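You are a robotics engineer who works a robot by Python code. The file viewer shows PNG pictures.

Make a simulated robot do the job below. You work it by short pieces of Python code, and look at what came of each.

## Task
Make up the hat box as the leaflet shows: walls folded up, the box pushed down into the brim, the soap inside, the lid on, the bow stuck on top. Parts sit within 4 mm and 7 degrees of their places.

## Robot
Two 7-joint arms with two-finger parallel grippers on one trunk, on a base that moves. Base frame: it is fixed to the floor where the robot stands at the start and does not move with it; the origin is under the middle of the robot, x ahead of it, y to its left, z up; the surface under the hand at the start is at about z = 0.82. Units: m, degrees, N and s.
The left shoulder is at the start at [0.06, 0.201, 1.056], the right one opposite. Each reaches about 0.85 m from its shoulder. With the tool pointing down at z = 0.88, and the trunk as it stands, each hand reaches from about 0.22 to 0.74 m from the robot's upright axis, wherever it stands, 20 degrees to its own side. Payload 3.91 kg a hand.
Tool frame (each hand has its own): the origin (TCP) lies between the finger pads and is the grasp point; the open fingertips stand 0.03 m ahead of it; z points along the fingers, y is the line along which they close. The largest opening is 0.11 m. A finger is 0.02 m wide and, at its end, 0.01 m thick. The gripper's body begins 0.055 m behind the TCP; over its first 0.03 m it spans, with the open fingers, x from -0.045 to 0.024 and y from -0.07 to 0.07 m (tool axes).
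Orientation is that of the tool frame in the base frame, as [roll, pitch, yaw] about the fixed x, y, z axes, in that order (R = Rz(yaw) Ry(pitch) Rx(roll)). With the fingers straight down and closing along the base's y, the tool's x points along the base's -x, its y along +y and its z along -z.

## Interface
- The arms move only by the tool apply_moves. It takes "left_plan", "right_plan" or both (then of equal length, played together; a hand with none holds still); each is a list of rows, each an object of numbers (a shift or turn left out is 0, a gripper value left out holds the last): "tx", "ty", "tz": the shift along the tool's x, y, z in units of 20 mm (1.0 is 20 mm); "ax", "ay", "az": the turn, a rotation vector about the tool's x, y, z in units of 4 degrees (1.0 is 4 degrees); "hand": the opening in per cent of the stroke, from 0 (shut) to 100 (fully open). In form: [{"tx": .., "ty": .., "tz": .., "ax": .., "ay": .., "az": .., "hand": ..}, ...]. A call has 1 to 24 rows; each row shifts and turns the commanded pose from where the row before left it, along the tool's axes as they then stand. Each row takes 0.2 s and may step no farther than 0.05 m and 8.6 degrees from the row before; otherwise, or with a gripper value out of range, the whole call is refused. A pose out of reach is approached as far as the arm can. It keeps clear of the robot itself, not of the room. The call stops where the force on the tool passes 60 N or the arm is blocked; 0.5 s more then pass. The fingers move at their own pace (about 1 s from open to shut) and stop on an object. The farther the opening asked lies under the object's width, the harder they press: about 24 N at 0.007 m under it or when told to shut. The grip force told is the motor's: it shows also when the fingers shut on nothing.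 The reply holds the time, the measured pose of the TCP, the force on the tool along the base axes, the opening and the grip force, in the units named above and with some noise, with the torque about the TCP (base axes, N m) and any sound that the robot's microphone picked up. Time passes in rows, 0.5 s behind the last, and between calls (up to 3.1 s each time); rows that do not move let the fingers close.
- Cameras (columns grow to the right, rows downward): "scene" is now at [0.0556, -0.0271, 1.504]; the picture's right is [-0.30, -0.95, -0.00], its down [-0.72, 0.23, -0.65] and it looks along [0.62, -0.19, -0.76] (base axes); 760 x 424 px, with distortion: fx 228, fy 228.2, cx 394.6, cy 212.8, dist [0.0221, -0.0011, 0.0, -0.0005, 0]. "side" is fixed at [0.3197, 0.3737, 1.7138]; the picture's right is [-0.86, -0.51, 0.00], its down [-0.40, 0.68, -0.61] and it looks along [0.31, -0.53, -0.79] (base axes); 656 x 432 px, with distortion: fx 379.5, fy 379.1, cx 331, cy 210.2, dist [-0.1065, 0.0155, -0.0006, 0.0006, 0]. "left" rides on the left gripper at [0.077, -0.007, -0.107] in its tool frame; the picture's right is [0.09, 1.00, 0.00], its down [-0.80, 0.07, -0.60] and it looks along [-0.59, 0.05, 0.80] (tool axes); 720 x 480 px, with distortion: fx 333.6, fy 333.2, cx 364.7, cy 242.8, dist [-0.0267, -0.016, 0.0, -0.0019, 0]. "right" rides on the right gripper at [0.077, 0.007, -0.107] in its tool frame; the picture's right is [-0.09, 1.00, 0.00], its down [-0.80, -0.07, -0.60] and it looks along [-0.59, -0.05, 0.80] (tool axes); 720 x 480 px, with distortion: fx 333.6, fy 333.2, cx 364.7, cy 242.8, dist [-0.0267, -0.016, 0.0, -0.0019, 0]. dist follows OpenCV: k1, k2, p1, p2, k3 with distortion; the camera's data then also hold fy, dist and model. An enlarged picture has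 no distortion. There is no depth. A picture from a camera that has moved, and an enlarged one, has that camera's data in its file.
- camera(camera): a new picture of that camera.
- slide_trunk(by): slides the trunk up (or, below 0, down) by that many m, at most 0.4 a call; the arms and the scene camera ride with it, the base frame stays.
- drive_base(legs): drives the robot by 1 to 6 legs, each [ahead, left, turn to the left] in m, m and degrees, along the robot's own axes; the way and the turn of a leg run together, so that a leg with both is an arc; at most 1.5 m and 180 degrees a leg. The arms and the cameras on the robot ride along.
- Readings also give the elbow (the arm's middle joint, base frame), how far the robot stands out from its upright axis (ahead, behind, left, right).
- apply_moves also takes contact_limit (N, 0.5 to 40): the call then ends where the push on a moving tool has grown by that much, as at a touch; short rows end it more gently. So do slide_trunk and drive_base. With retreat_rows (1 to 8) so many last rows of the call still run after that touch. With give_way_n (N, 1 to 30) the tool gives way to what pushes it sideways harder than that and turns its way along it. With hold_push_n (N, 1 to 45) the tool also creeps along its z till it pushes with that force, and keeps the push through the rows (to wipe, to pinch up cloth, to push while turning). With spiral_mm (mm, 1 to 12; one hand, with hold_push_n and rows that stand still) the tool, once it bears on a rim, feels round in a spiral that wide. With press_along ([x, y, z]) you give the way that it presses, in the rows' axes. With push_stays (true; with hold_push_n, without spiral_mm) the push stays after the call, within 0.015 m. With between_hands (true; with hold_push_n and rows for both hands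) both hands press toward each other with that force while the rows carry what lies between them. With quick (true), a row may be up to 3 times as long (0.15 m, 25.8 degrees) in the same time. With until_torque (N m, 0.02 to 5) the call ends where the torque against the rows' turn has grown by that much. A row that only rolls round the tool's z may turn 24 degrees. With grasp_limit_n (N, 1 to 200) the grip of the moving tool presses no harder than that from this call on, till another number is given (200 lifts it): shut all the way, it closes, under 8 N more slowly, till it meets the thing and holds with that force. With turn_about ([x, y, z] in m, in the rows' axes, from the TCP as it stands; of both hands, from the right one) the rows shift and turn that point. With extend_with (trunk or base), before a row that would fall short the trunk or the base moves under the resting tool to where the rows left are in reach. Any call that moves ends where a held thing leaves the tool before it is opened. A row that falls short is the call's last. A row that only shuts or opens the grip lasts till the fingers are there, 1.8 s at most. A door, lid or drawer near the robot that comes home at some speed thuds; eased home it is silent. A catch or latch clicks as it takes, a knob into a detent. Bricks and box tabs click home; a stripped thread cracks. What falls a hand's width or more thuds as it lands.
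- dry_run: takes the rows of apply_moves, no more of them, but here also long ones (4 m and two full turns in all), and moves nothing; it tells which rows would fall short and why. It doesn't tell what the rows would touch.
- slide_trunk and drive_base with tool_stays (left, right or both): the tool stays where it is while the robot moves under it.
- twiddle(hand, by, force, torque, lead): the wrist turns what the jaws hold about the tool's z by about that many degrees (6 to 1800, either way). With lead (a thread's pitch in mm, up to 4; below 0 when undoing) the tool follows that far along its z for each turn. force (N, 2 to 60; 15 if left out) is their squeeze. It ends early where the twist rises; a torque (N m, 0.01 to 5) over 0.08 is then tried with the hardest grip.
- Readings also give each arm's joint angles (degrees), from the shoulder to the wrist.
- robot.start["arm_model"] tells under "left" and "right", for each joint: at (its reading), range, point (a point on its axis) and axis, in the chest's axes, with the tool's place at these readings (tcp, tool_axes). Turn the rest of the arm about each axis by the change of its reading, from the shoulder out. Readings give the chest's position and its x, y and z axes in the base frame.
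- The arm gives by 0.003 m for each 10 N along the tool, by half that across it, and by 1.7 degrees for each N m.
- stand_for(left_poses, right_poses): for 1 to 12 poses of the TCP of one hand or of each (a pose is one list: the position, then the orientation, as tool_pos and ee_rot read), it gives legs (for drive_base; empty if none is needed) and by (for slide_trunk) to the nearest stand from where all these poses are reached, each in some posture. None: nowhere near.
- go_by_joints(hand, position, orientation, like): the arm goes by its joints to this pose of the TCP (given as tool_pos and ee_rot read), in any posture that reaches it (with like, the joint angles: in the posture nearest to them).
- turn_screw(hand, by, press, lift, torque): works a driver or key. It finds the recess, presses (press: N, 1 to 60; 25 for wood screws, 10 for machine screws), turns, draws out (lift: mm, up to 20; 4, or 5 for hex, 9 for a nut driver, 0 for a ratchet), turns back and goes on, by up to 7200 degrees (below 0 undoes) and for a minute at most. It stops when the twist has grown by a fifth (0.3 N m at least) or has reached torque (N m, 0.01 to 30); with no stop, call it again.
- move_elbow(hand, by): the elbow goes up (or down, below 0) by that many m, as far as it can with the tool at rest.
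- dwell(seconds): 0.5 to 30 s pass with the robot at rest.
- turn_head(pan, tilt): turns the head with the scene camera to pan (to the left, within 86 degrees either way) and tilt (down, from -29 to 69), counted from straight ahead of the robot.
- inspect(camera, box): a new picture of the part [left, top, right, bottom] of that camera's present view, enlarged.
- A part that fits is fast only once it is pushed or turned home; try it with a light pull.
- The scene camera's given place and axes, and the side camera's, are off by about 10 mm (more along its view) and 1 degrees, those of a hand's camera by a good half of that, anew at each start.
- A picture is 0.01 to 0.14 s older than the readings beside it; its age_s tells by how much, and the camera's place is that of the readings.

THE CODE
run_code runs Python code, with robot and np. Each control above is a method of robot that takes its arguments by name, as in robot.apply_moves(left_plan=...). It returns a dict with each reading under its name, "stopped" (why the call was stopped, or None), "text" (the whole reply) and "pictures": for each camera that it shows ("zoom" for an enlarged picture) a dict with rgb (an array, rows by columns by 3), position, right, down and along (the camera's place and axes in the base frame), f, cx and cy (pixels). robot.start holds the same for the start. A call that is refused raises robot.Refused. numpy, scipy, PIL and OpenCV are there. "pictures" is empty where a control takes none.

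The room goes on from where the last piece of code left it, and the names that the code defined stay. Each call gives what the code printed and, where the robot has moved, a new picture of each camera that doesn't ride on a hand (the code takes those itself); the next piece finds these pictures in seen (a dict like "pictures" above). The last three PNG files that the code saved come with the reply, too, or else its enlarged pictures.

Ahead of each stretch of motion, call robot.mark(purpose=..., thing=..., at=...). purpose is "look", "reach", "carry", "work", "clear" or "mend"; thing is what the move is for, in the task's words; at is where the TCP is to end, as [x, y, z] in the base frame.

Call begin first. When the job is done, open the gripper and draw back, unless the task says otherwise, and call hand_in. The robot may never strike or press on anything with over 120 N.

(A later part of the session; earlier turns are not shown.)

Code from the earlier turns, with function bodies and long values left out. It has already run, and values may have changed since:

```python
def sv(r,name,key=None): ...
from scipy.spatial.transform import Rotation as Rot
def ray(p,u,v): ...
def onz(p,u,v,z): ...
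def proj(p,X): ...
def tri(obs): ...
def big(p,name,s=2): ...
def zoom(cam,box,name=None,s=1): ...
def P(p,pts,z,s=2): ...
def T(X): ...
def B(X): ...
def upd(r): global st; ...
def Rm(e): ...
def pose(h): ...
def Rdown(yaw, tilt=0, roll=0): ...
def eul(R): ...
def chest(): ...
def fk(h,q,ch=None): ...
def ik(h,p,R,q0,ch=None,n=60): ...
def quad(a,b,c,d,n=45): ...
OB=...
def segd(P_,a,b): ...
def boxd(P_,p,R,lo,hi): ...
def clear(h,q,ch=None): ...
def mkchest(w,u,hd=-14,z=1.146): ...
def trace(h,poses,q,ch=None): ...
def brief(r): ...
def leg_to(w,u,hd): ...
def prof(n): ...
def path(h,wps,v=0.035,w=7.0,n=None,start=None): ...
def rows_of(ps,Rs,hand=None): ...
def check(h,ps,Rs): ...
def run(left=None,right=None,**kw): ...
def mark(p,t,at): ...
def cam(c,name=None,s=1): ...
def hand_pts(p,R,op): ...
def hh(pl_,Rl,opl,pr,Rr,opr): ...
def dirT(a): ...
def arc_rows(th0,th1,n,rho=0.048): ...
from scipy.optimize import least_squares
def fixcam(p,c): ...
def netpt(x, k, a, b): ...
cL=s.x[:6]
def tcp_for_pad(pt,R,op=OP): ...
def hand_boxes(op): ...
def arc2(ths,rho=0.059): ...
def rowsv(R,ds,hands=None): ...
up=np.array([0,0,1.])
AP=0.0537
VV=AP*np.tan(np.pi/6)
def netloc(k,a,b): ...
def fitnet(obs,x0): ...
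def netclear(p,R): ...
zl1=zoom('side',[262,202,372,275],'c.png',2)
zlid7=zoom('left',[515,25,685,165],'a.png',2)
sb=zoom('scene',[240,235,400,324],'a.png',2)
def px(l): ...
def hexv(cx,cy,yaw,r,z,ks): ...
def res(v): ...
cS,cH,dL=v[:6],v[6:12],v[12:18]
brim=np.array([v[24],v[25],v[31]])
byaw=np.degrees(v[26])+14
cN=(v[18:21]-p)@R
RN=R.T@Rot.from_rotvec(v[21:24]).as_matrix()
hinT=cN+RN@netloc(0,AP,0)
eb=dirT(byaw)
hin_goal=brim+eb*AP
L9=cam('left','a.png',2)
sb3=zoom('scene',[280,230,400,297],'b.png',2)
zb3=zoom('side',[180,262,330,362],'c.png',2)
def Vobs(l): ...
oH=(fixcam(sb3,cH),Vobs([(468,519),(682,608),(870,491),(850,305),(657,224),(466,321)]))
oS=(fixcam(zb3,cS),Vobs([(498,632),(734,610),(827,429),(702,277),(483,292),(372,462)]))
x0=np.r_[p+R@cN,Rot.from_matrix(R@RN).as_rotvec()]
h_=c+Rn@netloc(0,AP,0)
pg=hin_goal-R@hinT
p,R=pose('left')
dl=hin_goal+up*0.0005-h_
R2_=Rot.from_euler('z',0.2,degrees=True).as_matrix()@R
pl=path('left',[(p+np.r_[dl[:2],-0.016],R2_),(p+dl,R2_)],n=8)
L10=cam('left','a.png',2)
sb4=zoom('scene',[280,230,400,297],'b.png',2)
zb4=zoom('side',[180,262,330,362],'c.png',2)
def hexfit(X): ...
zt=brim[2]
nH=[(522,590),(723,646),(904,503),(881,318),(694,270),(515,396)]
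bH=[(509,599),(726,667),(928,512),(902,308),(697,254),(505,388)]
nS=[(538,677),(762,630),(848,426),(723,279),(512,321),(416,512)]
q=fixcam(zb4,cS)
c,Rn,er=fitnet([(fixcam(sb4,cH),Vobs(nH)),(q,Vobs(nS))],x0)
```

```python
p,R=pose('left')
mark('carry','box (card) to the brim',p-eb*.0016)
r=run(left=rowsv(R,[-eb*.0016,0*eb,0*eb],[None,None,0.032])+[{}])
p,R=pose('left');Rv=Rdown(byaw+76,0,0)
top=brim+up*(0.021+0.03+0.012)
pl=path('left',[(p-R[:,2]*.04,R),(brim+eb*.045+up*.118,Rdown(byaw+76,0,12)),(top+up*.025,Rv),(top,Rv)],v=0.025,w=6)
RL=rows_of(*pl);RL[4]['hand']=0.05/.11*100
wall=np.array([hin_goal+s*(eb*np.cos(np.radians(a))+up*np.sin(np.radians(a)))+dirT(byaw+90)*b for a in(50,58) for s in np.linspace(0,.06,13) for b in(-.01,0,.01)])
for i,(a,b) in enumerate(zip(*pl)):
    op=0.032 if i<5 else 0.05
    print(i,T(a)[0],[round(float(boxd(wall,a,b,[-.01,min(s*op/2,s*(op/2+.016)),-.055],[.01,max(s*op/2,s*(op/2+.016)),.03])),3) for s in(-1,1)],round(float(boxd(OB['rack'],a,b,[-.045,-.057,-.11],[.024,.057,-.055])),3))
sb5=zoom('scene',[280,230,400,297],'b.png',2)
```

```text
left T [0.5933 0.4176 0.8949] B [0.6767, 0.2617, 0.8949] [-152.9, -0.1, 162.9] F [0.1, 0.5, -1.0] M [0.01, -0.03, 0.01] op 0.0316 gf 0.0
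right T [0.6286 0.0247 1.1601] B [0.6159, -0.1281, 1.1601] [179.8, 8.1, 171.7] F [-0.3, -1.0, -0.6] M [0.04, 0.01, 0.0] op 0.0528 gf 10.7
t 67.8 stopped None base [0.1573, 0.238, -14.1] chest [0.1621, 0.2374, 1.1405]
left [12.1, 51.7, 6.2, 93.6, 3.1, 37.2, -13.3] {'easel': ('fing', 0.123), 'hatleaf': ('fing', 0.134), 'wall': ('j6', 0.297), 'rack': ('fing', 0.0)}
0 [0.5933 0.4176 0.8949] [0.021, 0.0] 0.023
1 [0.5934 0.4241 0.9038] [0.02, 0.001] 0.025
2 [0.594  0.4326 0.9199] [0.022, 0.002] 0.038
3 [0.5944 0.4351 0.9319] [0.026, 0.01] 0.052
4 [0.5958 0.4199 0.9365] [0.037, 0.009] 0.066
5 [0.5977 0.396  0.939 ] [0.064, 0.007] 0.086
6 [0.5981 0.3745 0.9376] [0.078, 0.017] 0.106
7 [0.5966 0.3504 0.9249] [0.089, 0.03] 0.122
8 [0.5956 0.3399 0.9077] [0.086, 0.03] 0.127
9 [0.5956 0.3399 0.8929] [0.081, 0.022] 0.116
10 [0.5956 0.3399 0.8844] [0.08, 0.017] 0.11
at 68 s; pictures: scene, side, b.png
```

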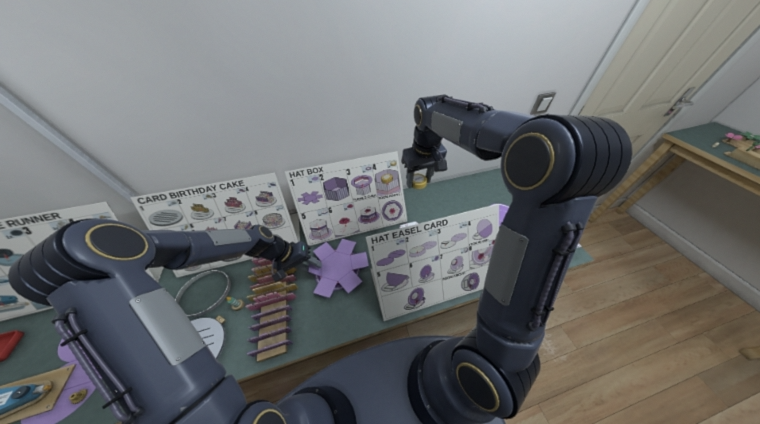

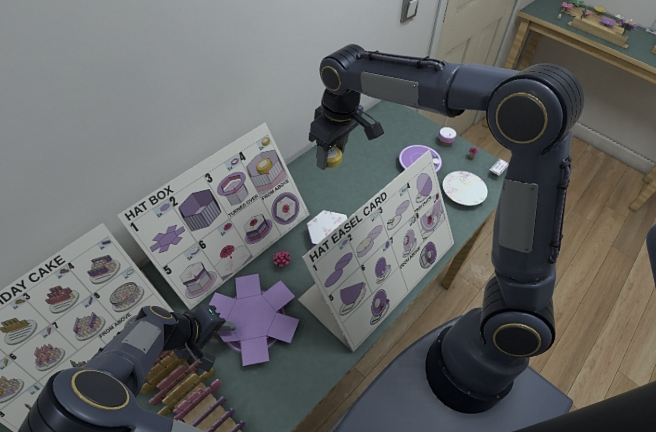

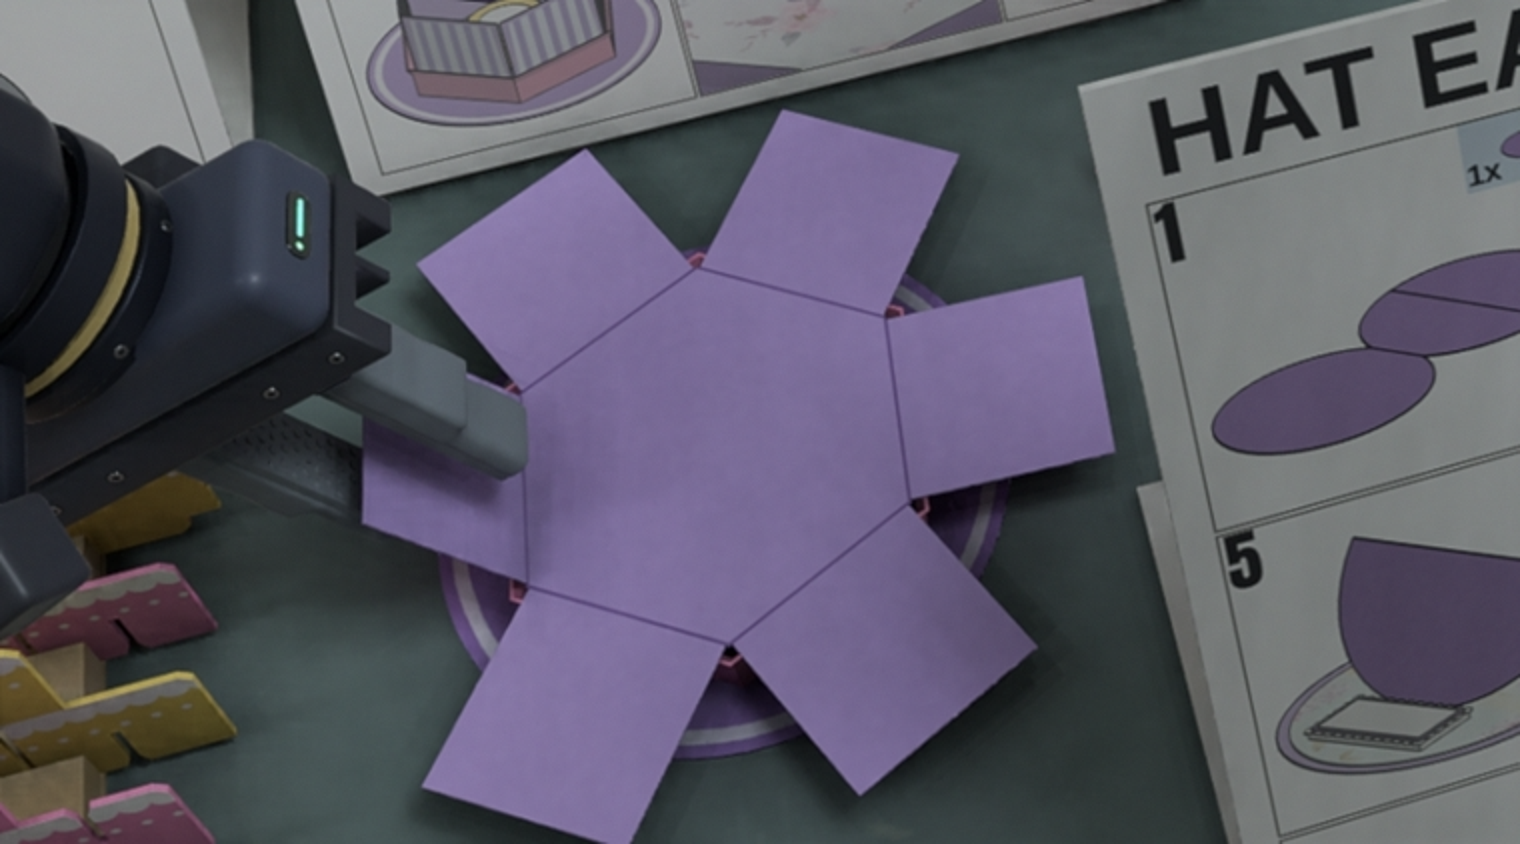

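```python
p,R=pose('left')
pl=path('left',[(p-R[:,2]*.052,R),(brim+eb*.05+up*.132,Rdown(byaw+76,0,13)),(top+up*.03,Rv),(top-up*.004,Rv)],v=0.025,w=6)
RL=rows_of(*pl);RL[5]['hand']=0.05/.11*100
print([round(float(boxd(wall,a,b,[-.01,(0.016 if i<6 else .025),-.055],[.01,(0.032 if i<6 else .041),.03])),3) for i,(a,b) in enumerate(zip(*pl))])
check('left',*pl)
mark('reach','box base',top-up*.012)
r=run(left=RL)
L11=cam('left','a.png',2)
sb6=zoom('scene',[280,230,400,297],'b.png',2)
```

```text
[0.0, 0.002, 0.004, 0.019, 0.022, 0.021, 0.023, 0.03, 0.036, 0.028, 0.02, 0.015]
left rows 11 maxerr 0.0002 q [-23.  60. -13.  90. -13.  36.  23.] {'easel': ('body', 0.047), 'hatleaf': ('fing', 0.128), 'wall': ('j6', 0.291), 'rack': ('fing', 0.0)}
left T [0.5977 0.3382 0.8812] B [0.6618, 0.1835, 0.8812] [179.9, 0.2, 162.7] F [-0.4, 0.7, -0.9] M [-0.02, 0.0, -0.02] op 0.0496 gf 0.1
right T [0.6284 0.0241 1.1601] B [0.6156, -0.1287, 1.1601] [179.8, 8.1, 171.7] F [0.7, -0.8, -0.6] M [-0.04, 0.0, 0.0] op 0.0528 gf 10.8
t 70.5 stopped None base [0.1573, 0.238, -14.1] chest [0.1619, 0.2368, 1.1405]
left [-23.3, 60.3, -13.9, 90.3, -12.8, 36.2, 23.2] {'easel': ('body', 0.045), 'hatleaf': ('fing', 0.129), 'wall': ('j6', 0.293), 'rack': ('fing', 0.071)}
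at 70 s; pictures: scene, side, a.png, b.png
```

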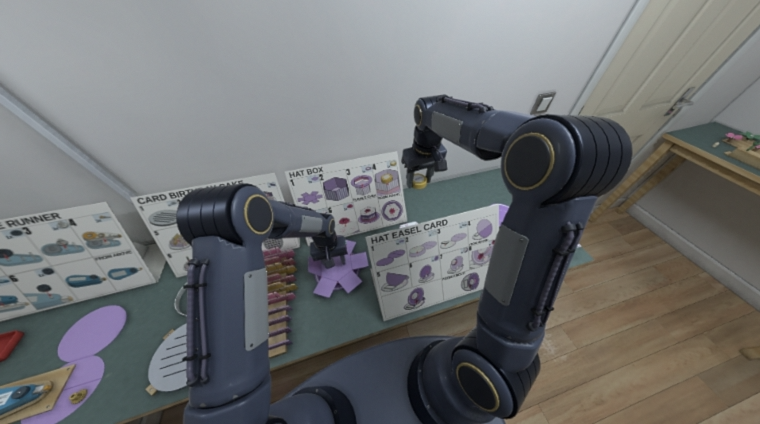

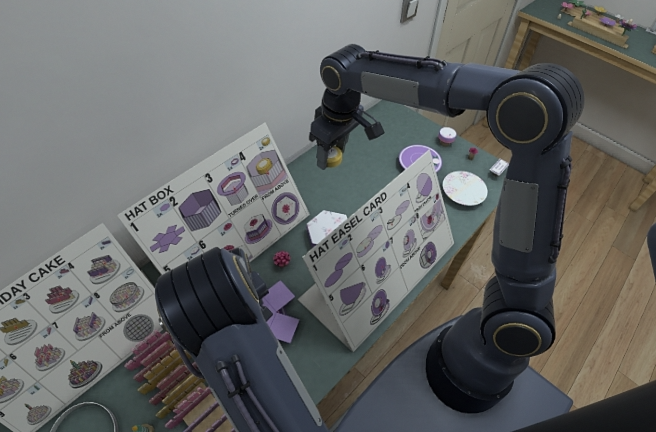

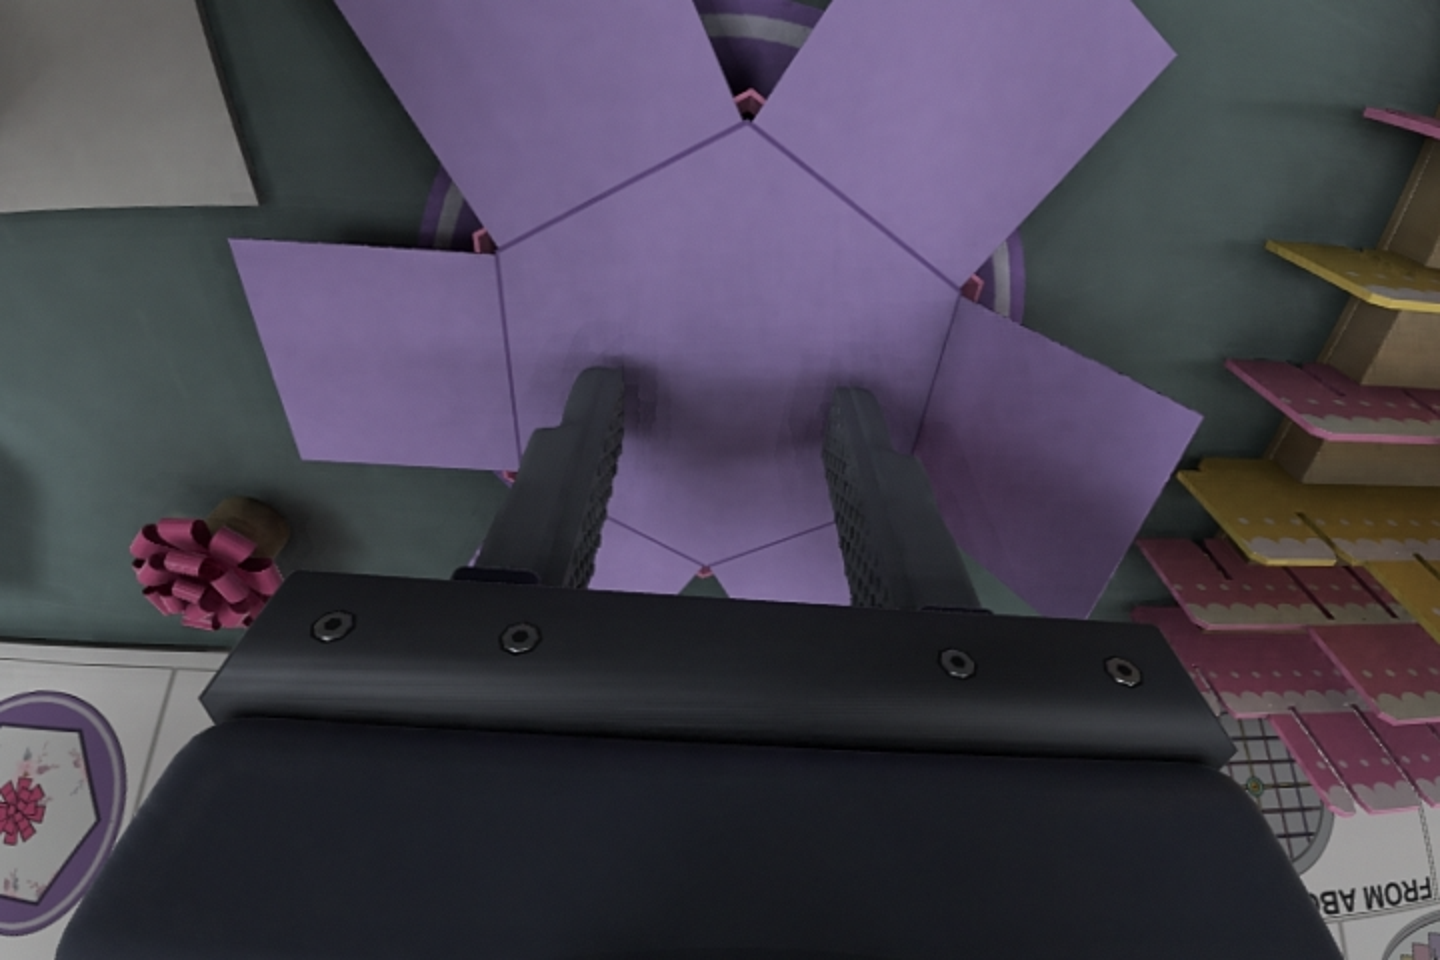

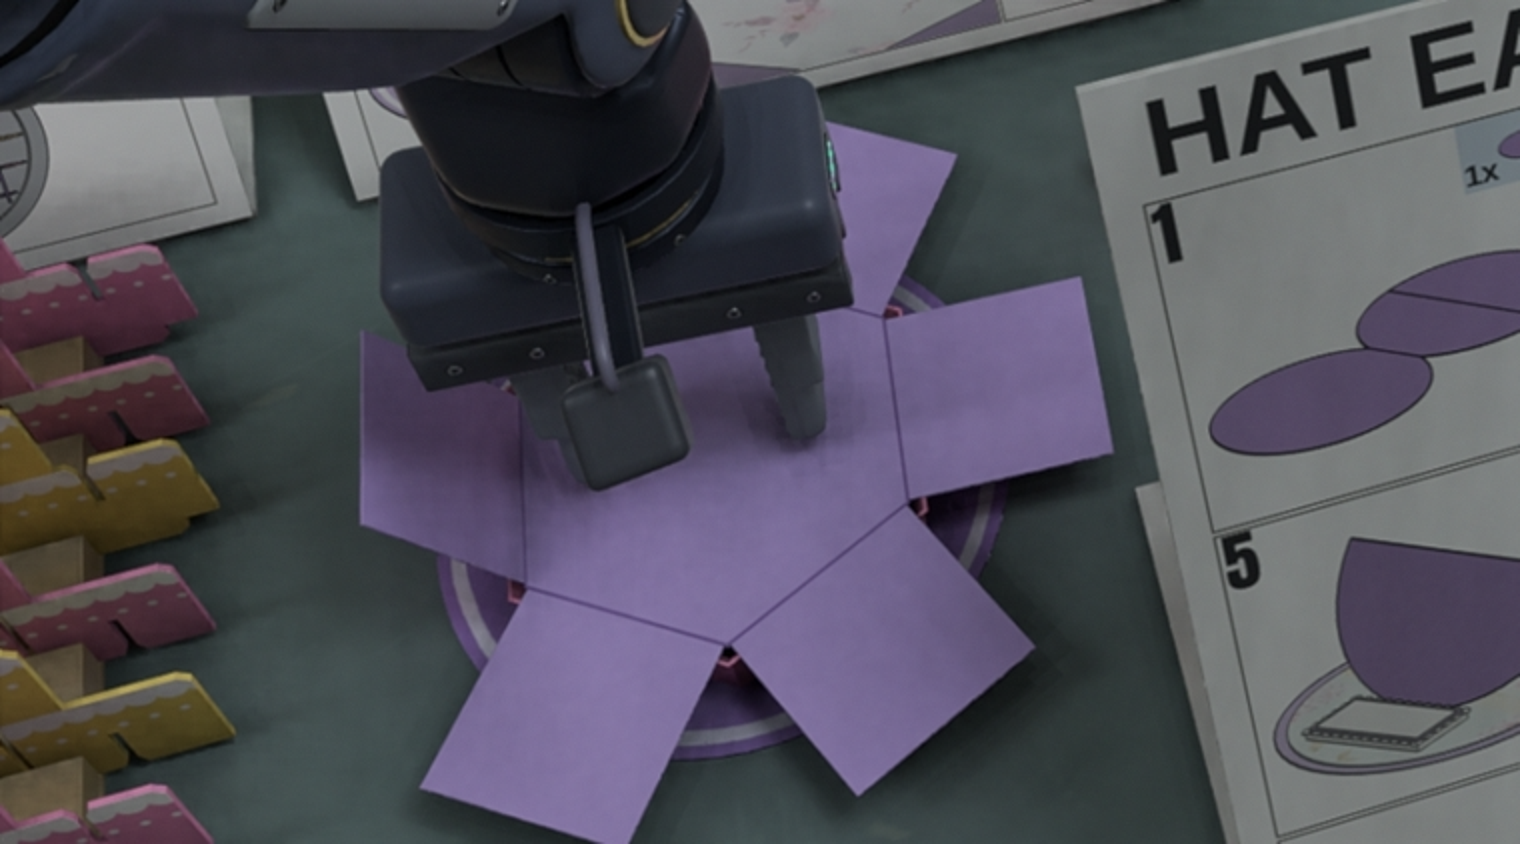

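```python
p,R=pose('left');q=fixcam(L11,cL+dL)
X=P(q,[(962,293),(748,122),(497,250),(706,567)],zt+.0209);cc=(X[1]+X[3])/2;print(T(cc),(cc-p)@R,np.linalg.norm(X[1]-X[3]))
dl=cc-p;dl[2]=0;dl=dl-eb*0.002
mark('work','box (push down into the brim)',p+dl-up*.018)
r=run(left=rowsv(R,[dl*.6-up*.003,dl*.4-up*.003]+[-up*.002]*6),contact_limit=30)
L12=cam('left','a.png',2)
sb7=zoom('scene',[280,230,400,297],'b.png',2)
```

```text
[[0.5986 0.3393 0.8423]] [-0.0006  0.0011  0.0389] 0.12355757468980429
left T [0.5967 0.3383 0.8666] B [0.6608, 0.1839, 0.8666] [180.0, 0.1, 162.5] F [-1.6, 1.1, 9.9] M [-0.08, 0.04, -0.11] op 0.0496 gf 0.0
right T [0.6285 0.024  1.16  ] B [0.6156, -0.1288, 1.16] [179.8, 8.1, 171.7] F [-0.1, 0.4, -0.7] M [-0.01, 0.01, 0.02] op 0.0528 gf 10.6
t 72.6 stopped None base [0.1573, 0.238, -14.1] chest [0.1611, 0.2367, 1.1406]
left [-22.4, 62.3, -13.7, 89.6, -12.8, 34.6, 22.8] {'easel': ('body', 0.044), 'hatleaf': ('fing', 0.125), 'wall': ('j6', 0.292), 'rack': ('fing', 0.071)}
at 73 s; pictures: scene, side, a.png, b.png
```

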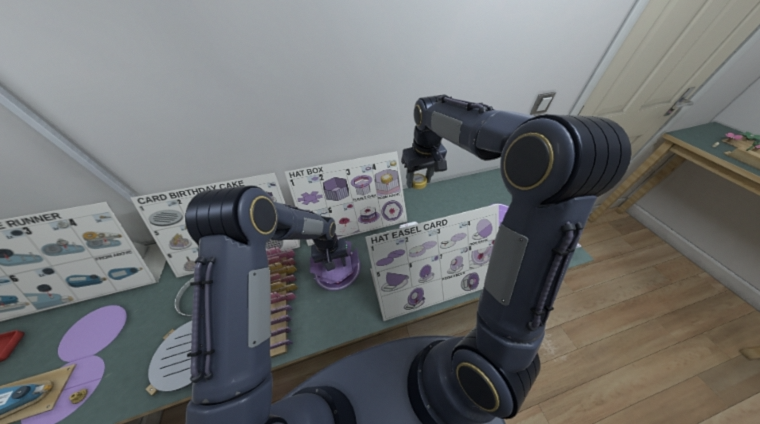

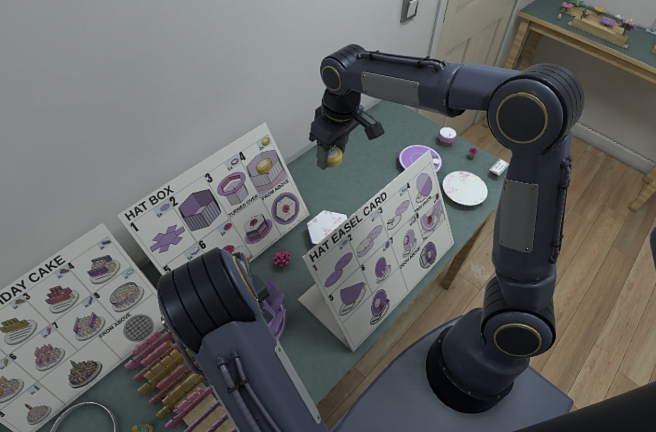

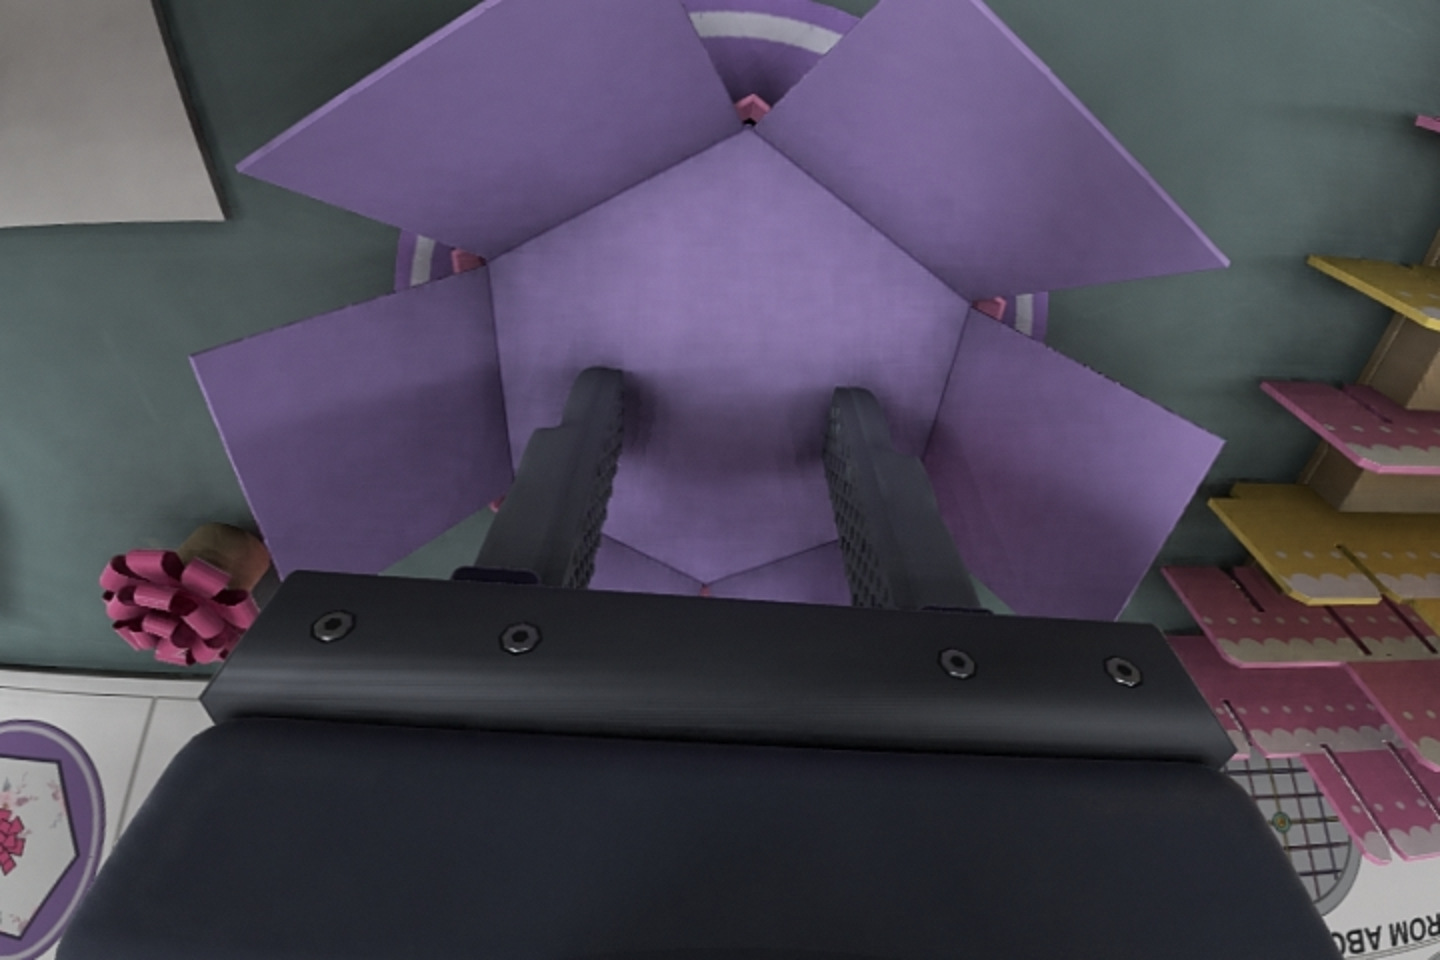

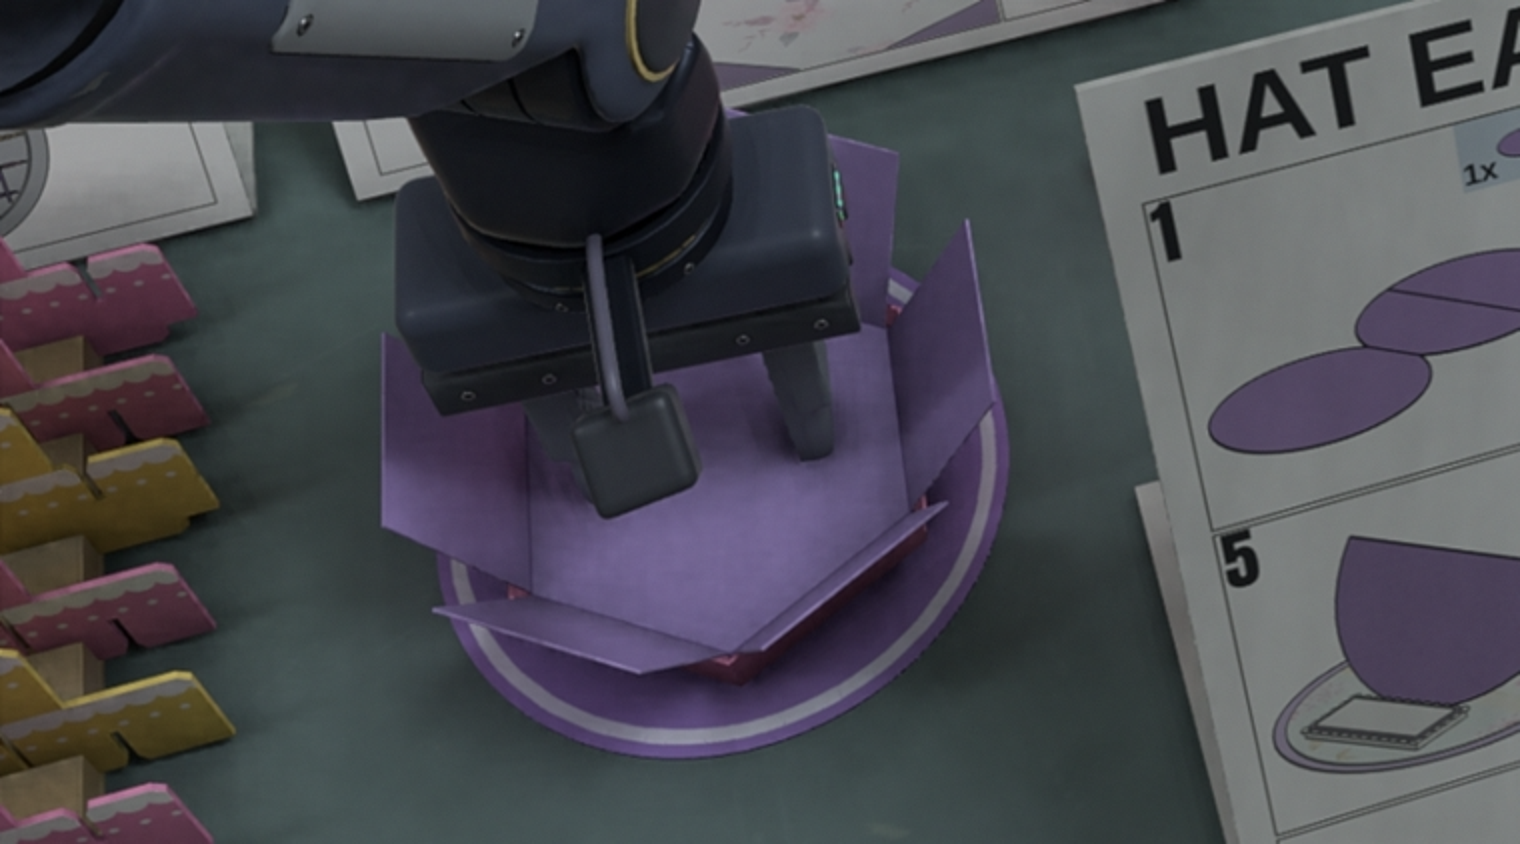

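```python
p,R=pose('left')
mark('work','box walls (fold up in the brim)',p-up*.009)
r=run(left=rowsv(R,[-up*.0018]*5),contact_limit=25)
L13=cam('left','a.png',2)
sb8=zoom('scene',[280,230,400,297],'b.png',2)
```

```text
left T [0.596  0.3403 0.8534] B [0.6606, 0.186, 0.8534] [179.8, 0.2, 162.6] F [0.6, -0.4, 0.9] M [-0.01, 0.01, 0.02] op 0.0496 gf 0.0
right T [0.6285 0.0241 1.1601] B [0.6157, -0.1287, 1.1601] [179.8, 8.1, 171.7] F [-0.6, -0.3, -0.2] M [-0.01, 0.03, -0.04] op 0.0528 gf 10.8
t 75.4 stopped None base [0.1573, 0.238, -14.1] chest [0.1629, 0.2373, 1.1409]
left [-22.1, 63.8, -14.0, 89.6, -12.9, 33.1, 23.1] {'easel': ('body', 0.046), 'hatleaf': ('body', 0.12), 'wall': ('j6', 0.292), 'rack': ('fing', 0.069)}
at 75 s; pictures: scene, side, a.png, b.png
```

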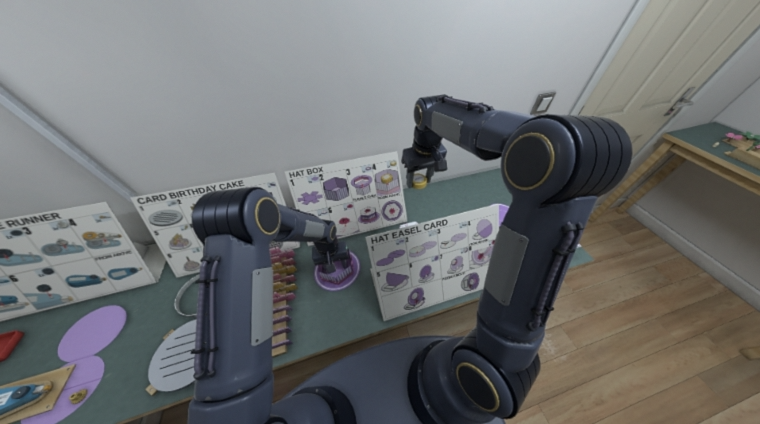

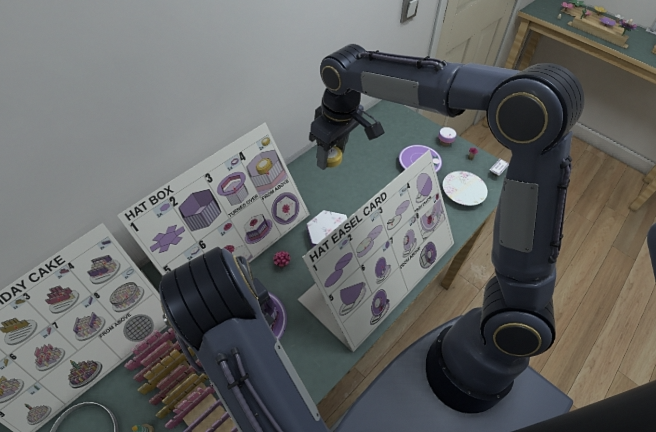

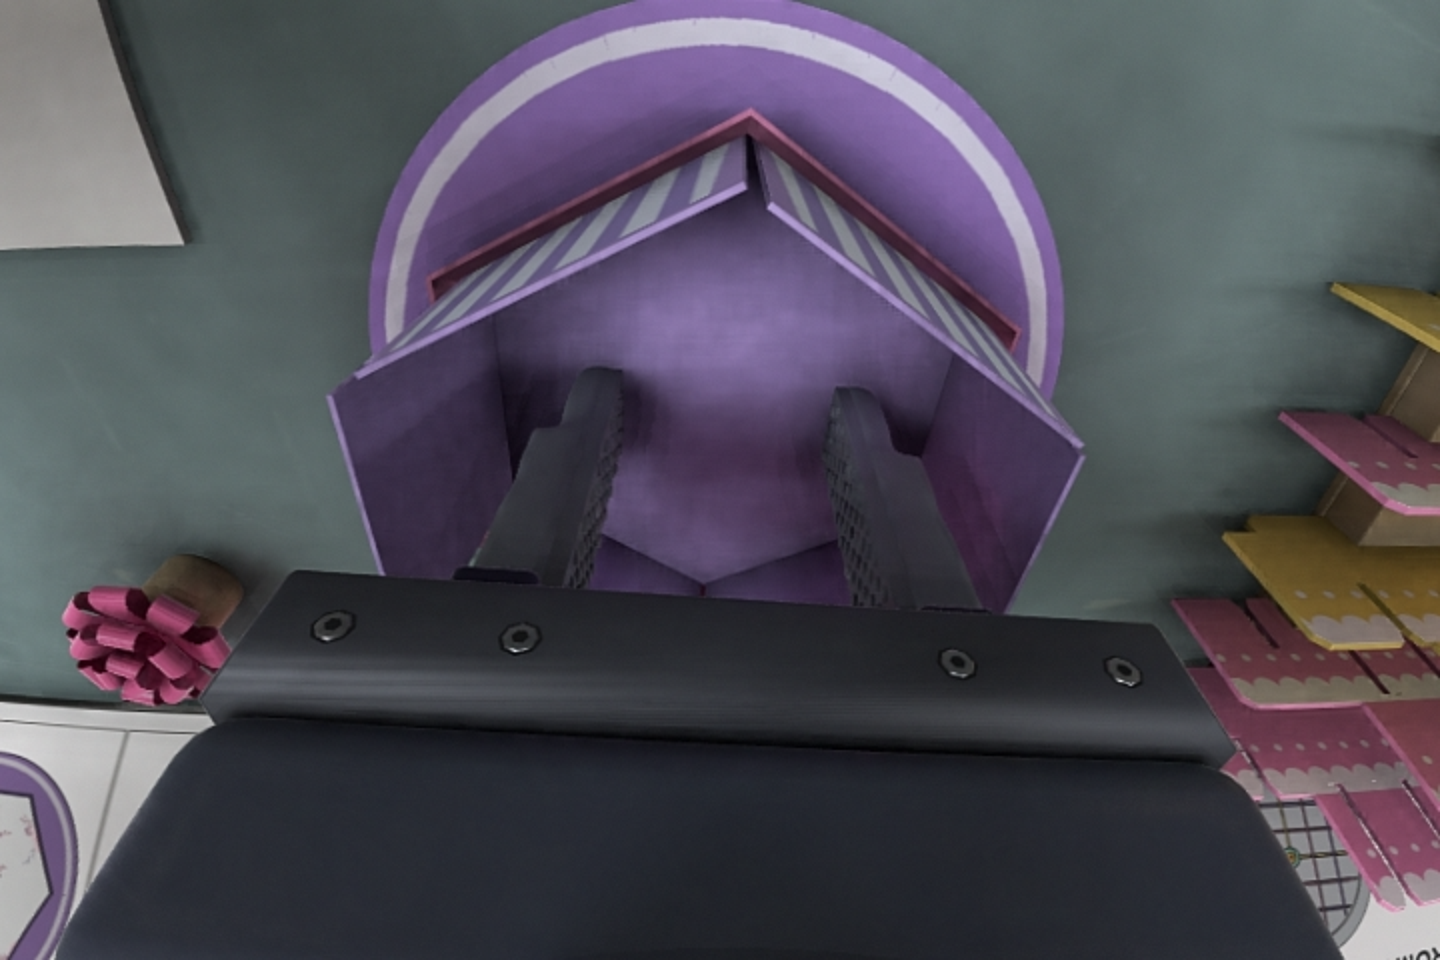

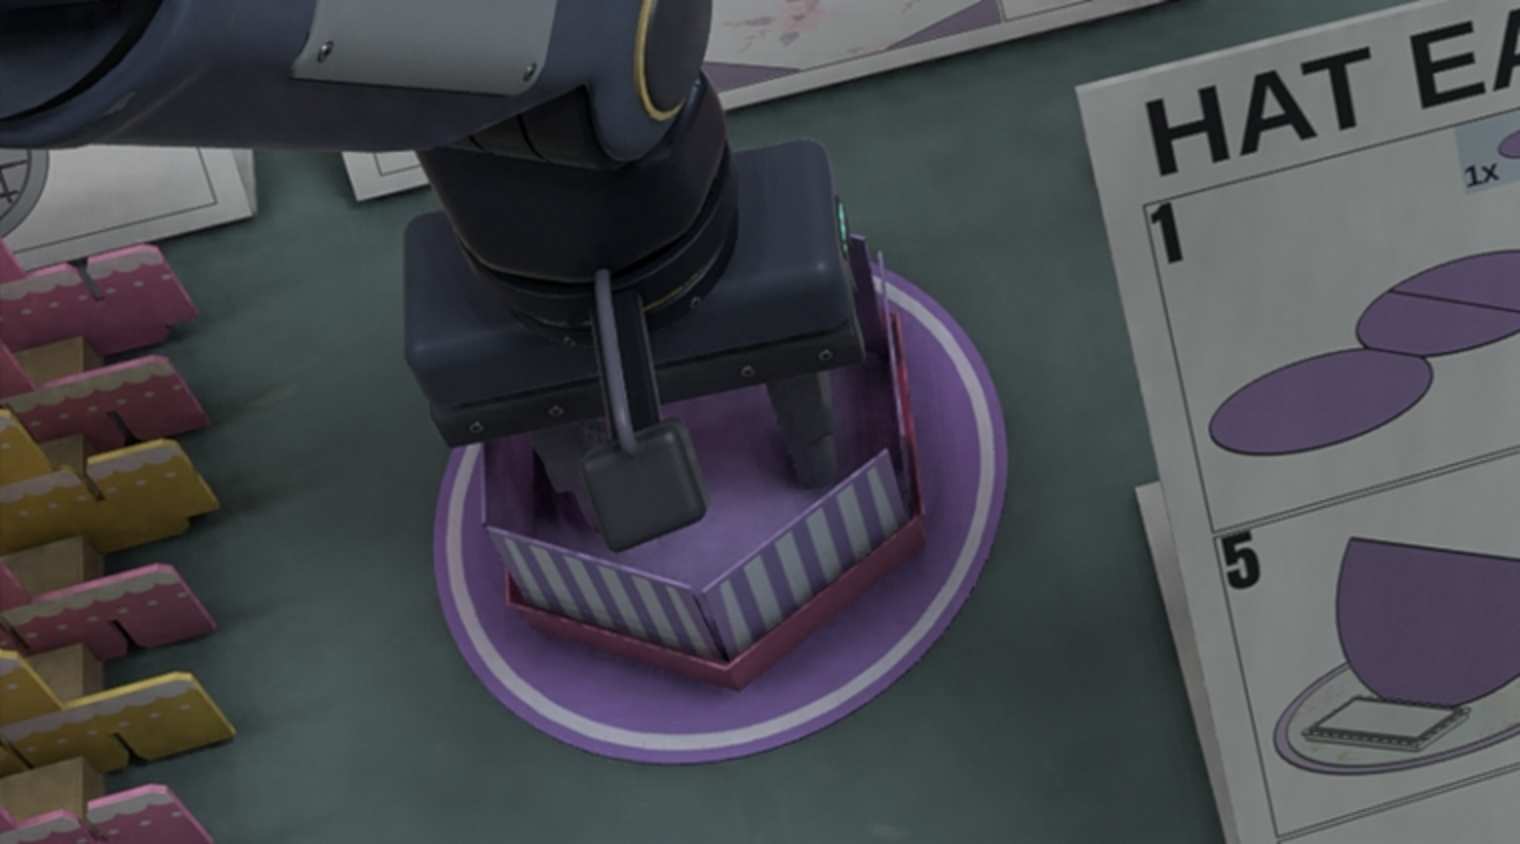

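```python
p,R=pose('left')
mark('work','box (push down into the brim)',p-up*.002)
r=run(left=rowsv(R,[-up*.0015]*4),contact_limit=8)
L14=cam('left','a.png',2)
p,R=pose('left');q=fixcam(L14,cL+dL)
```

```text
left T [0.596  0.339  0.8501] B [0.6603, 0.1847, 0.8501] [179.8, 0.2, 162.7] F [0.0, -0.4, 0.0] M [-0.01, -0.02, 0.01] op 0.0496 gf 0.0
right T [0.6286 0.0241 1.1601] B [0.6158, -0.1287, 1.1601] [179.8, 8.1, 171.7] F [0.7, -0.7, 0.4] M [0.0, 0.0, 0.0] op 0.0528 gf 10.8
t 77.0 stopped stopped in row 4 (left hand): the force on the tool changed by as much as was asked; the commanded pose now lies on the row's line, as far along as the tool got base [0.1573, 0.238, -14.1] chest [0.1629, 0.2373, 1.1408]
left [-21.9, 64.2, -13.9, 89.3, -12.9, 33.1, 23.1] {'easel': ('body', 0.046), 'hatleaf': ('body', 0.118), 'wall': ('j6', 0.292), 'rack': ('fing', 0.069)}
at 77 s; pictures: scene, side, a.png
```

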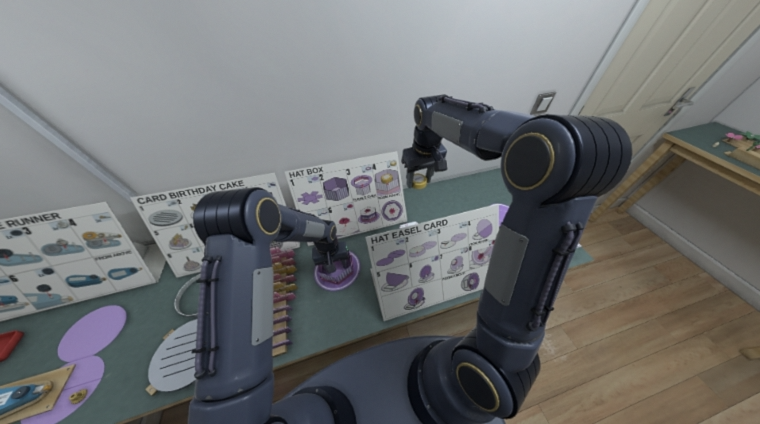

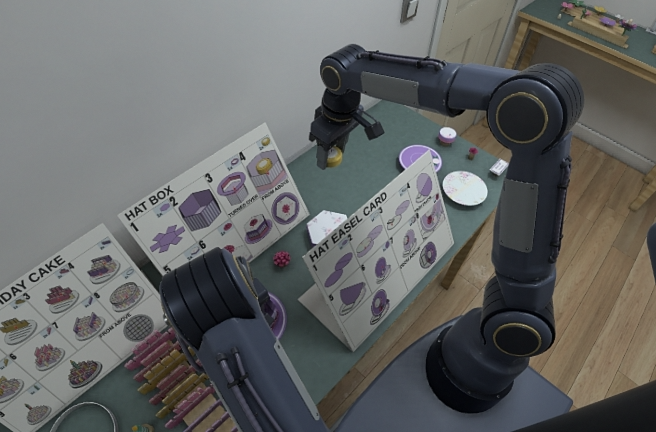

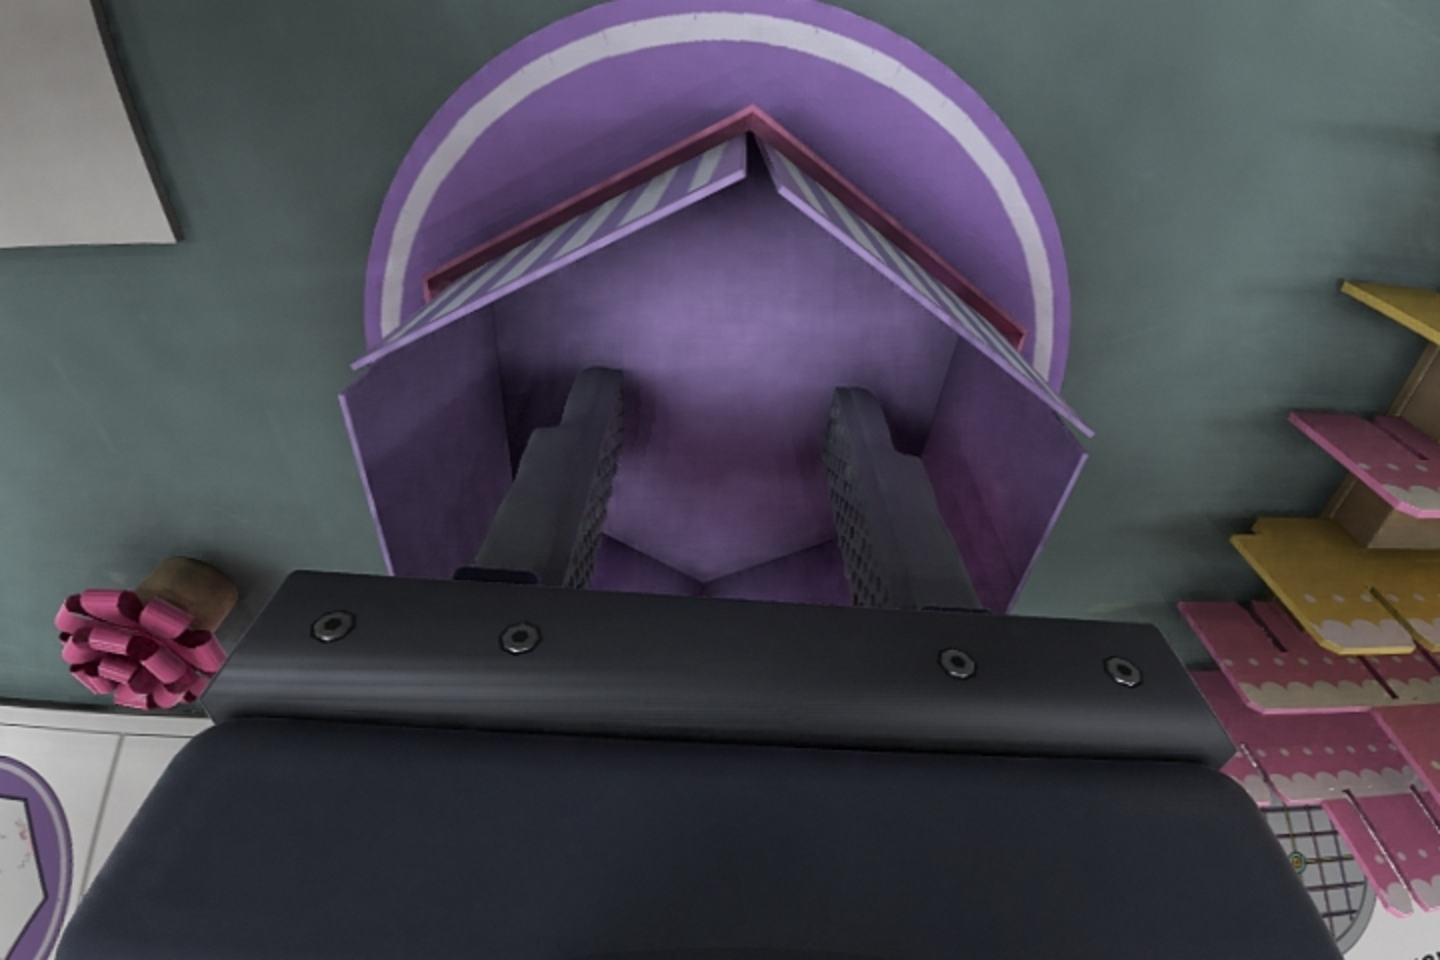

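```python
R6=cam('right','a.png',2)
l9=fixcam(L9,cL+dL);l10=fixcam(L10,cL+dL)
def res(v):
    cx,cy,ya,r_,z,rb,zb_=v[:7];o=[]
    H=lambda r,z,ks:hexv(cx,cy,ya,r,z,ks)
    o+=list((proj(fixcam(zlid7,cL+dL+np.r_[0,0,0,v[7:10]]),H(r_,z,range(6)))-px([(704,893),(1082,595),(1026,185),(551,167),(235,514),(323,836)])).ravel())
    o+=list((proj(fixcam(zlid7,cL+dL+np.r_[0,0,0,v[7:10]]),H(rb,zb_,[2,3,4]))-px([(1018,169),(544,153),(229,499)])).ravel())
    o+=list((proj(fixcam(zl1,cS),H(r_,z,[0,1,4,5]))-px([(536,261),(603,488),(1003,153),(736,99)])).ravel())
    o+=list((proj(fixcam(zl1,cS),H(rb,zb_,[0,1]))-px([(531,294),(598,533)])).ravel())
    o+=list(2*(proj(l9,H(r_,z,[0,1,2,3]))-px([(232,378),(230,293),(157,175),(94,168)])).ravel())
    o+=list(2*(proj(l9,H(rb,zb_,[0,1,2]))-px([(262,372),(262,286),(188,165)])).ravel())
    o+=list(2*(proj(l10,H(r_,z,[0,1,2]))-px([(147,404),(138,315),(53,186)])).ravel())
    o+=list(2*(proj(l10,H(rb,zb_,[0,1,2]))-px([(181,398),(174,308),(89,174)])).ravel())
    o+=list(v[7:10]/.005)
    return np.array(o)
s=least_squares(res,np.r_[B([.635,.02,0])[:2],np.radians(-14),.066,.862,.069,.845,0,0,0],x_scale=.001);v=s.x
print(T(np.r_[v[:2],v[4]]),np.degrees(v[2])+14,'across flats',v[3]*1.732,'flare',v[5]*1.732,'bottom z',v[6],v[7:],np.abs(s.fun).max(),np.sqrt((s.fun**2).mean()))
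lid=np.r_[v[:2],v[4]];lyaw=np.degrees(v[2])+14
```

```text
[[0.6364 0.0301 0.8595]] 0.27958451204797363 across flats 0.11366225388287597 flare 0.11771474443000193 bottom z 0.8434588102640753 [-0.0027  0.0001  0.003 ] 2.866128219617792 1.2149711761242268
at 77 s; pictures: a.png
```

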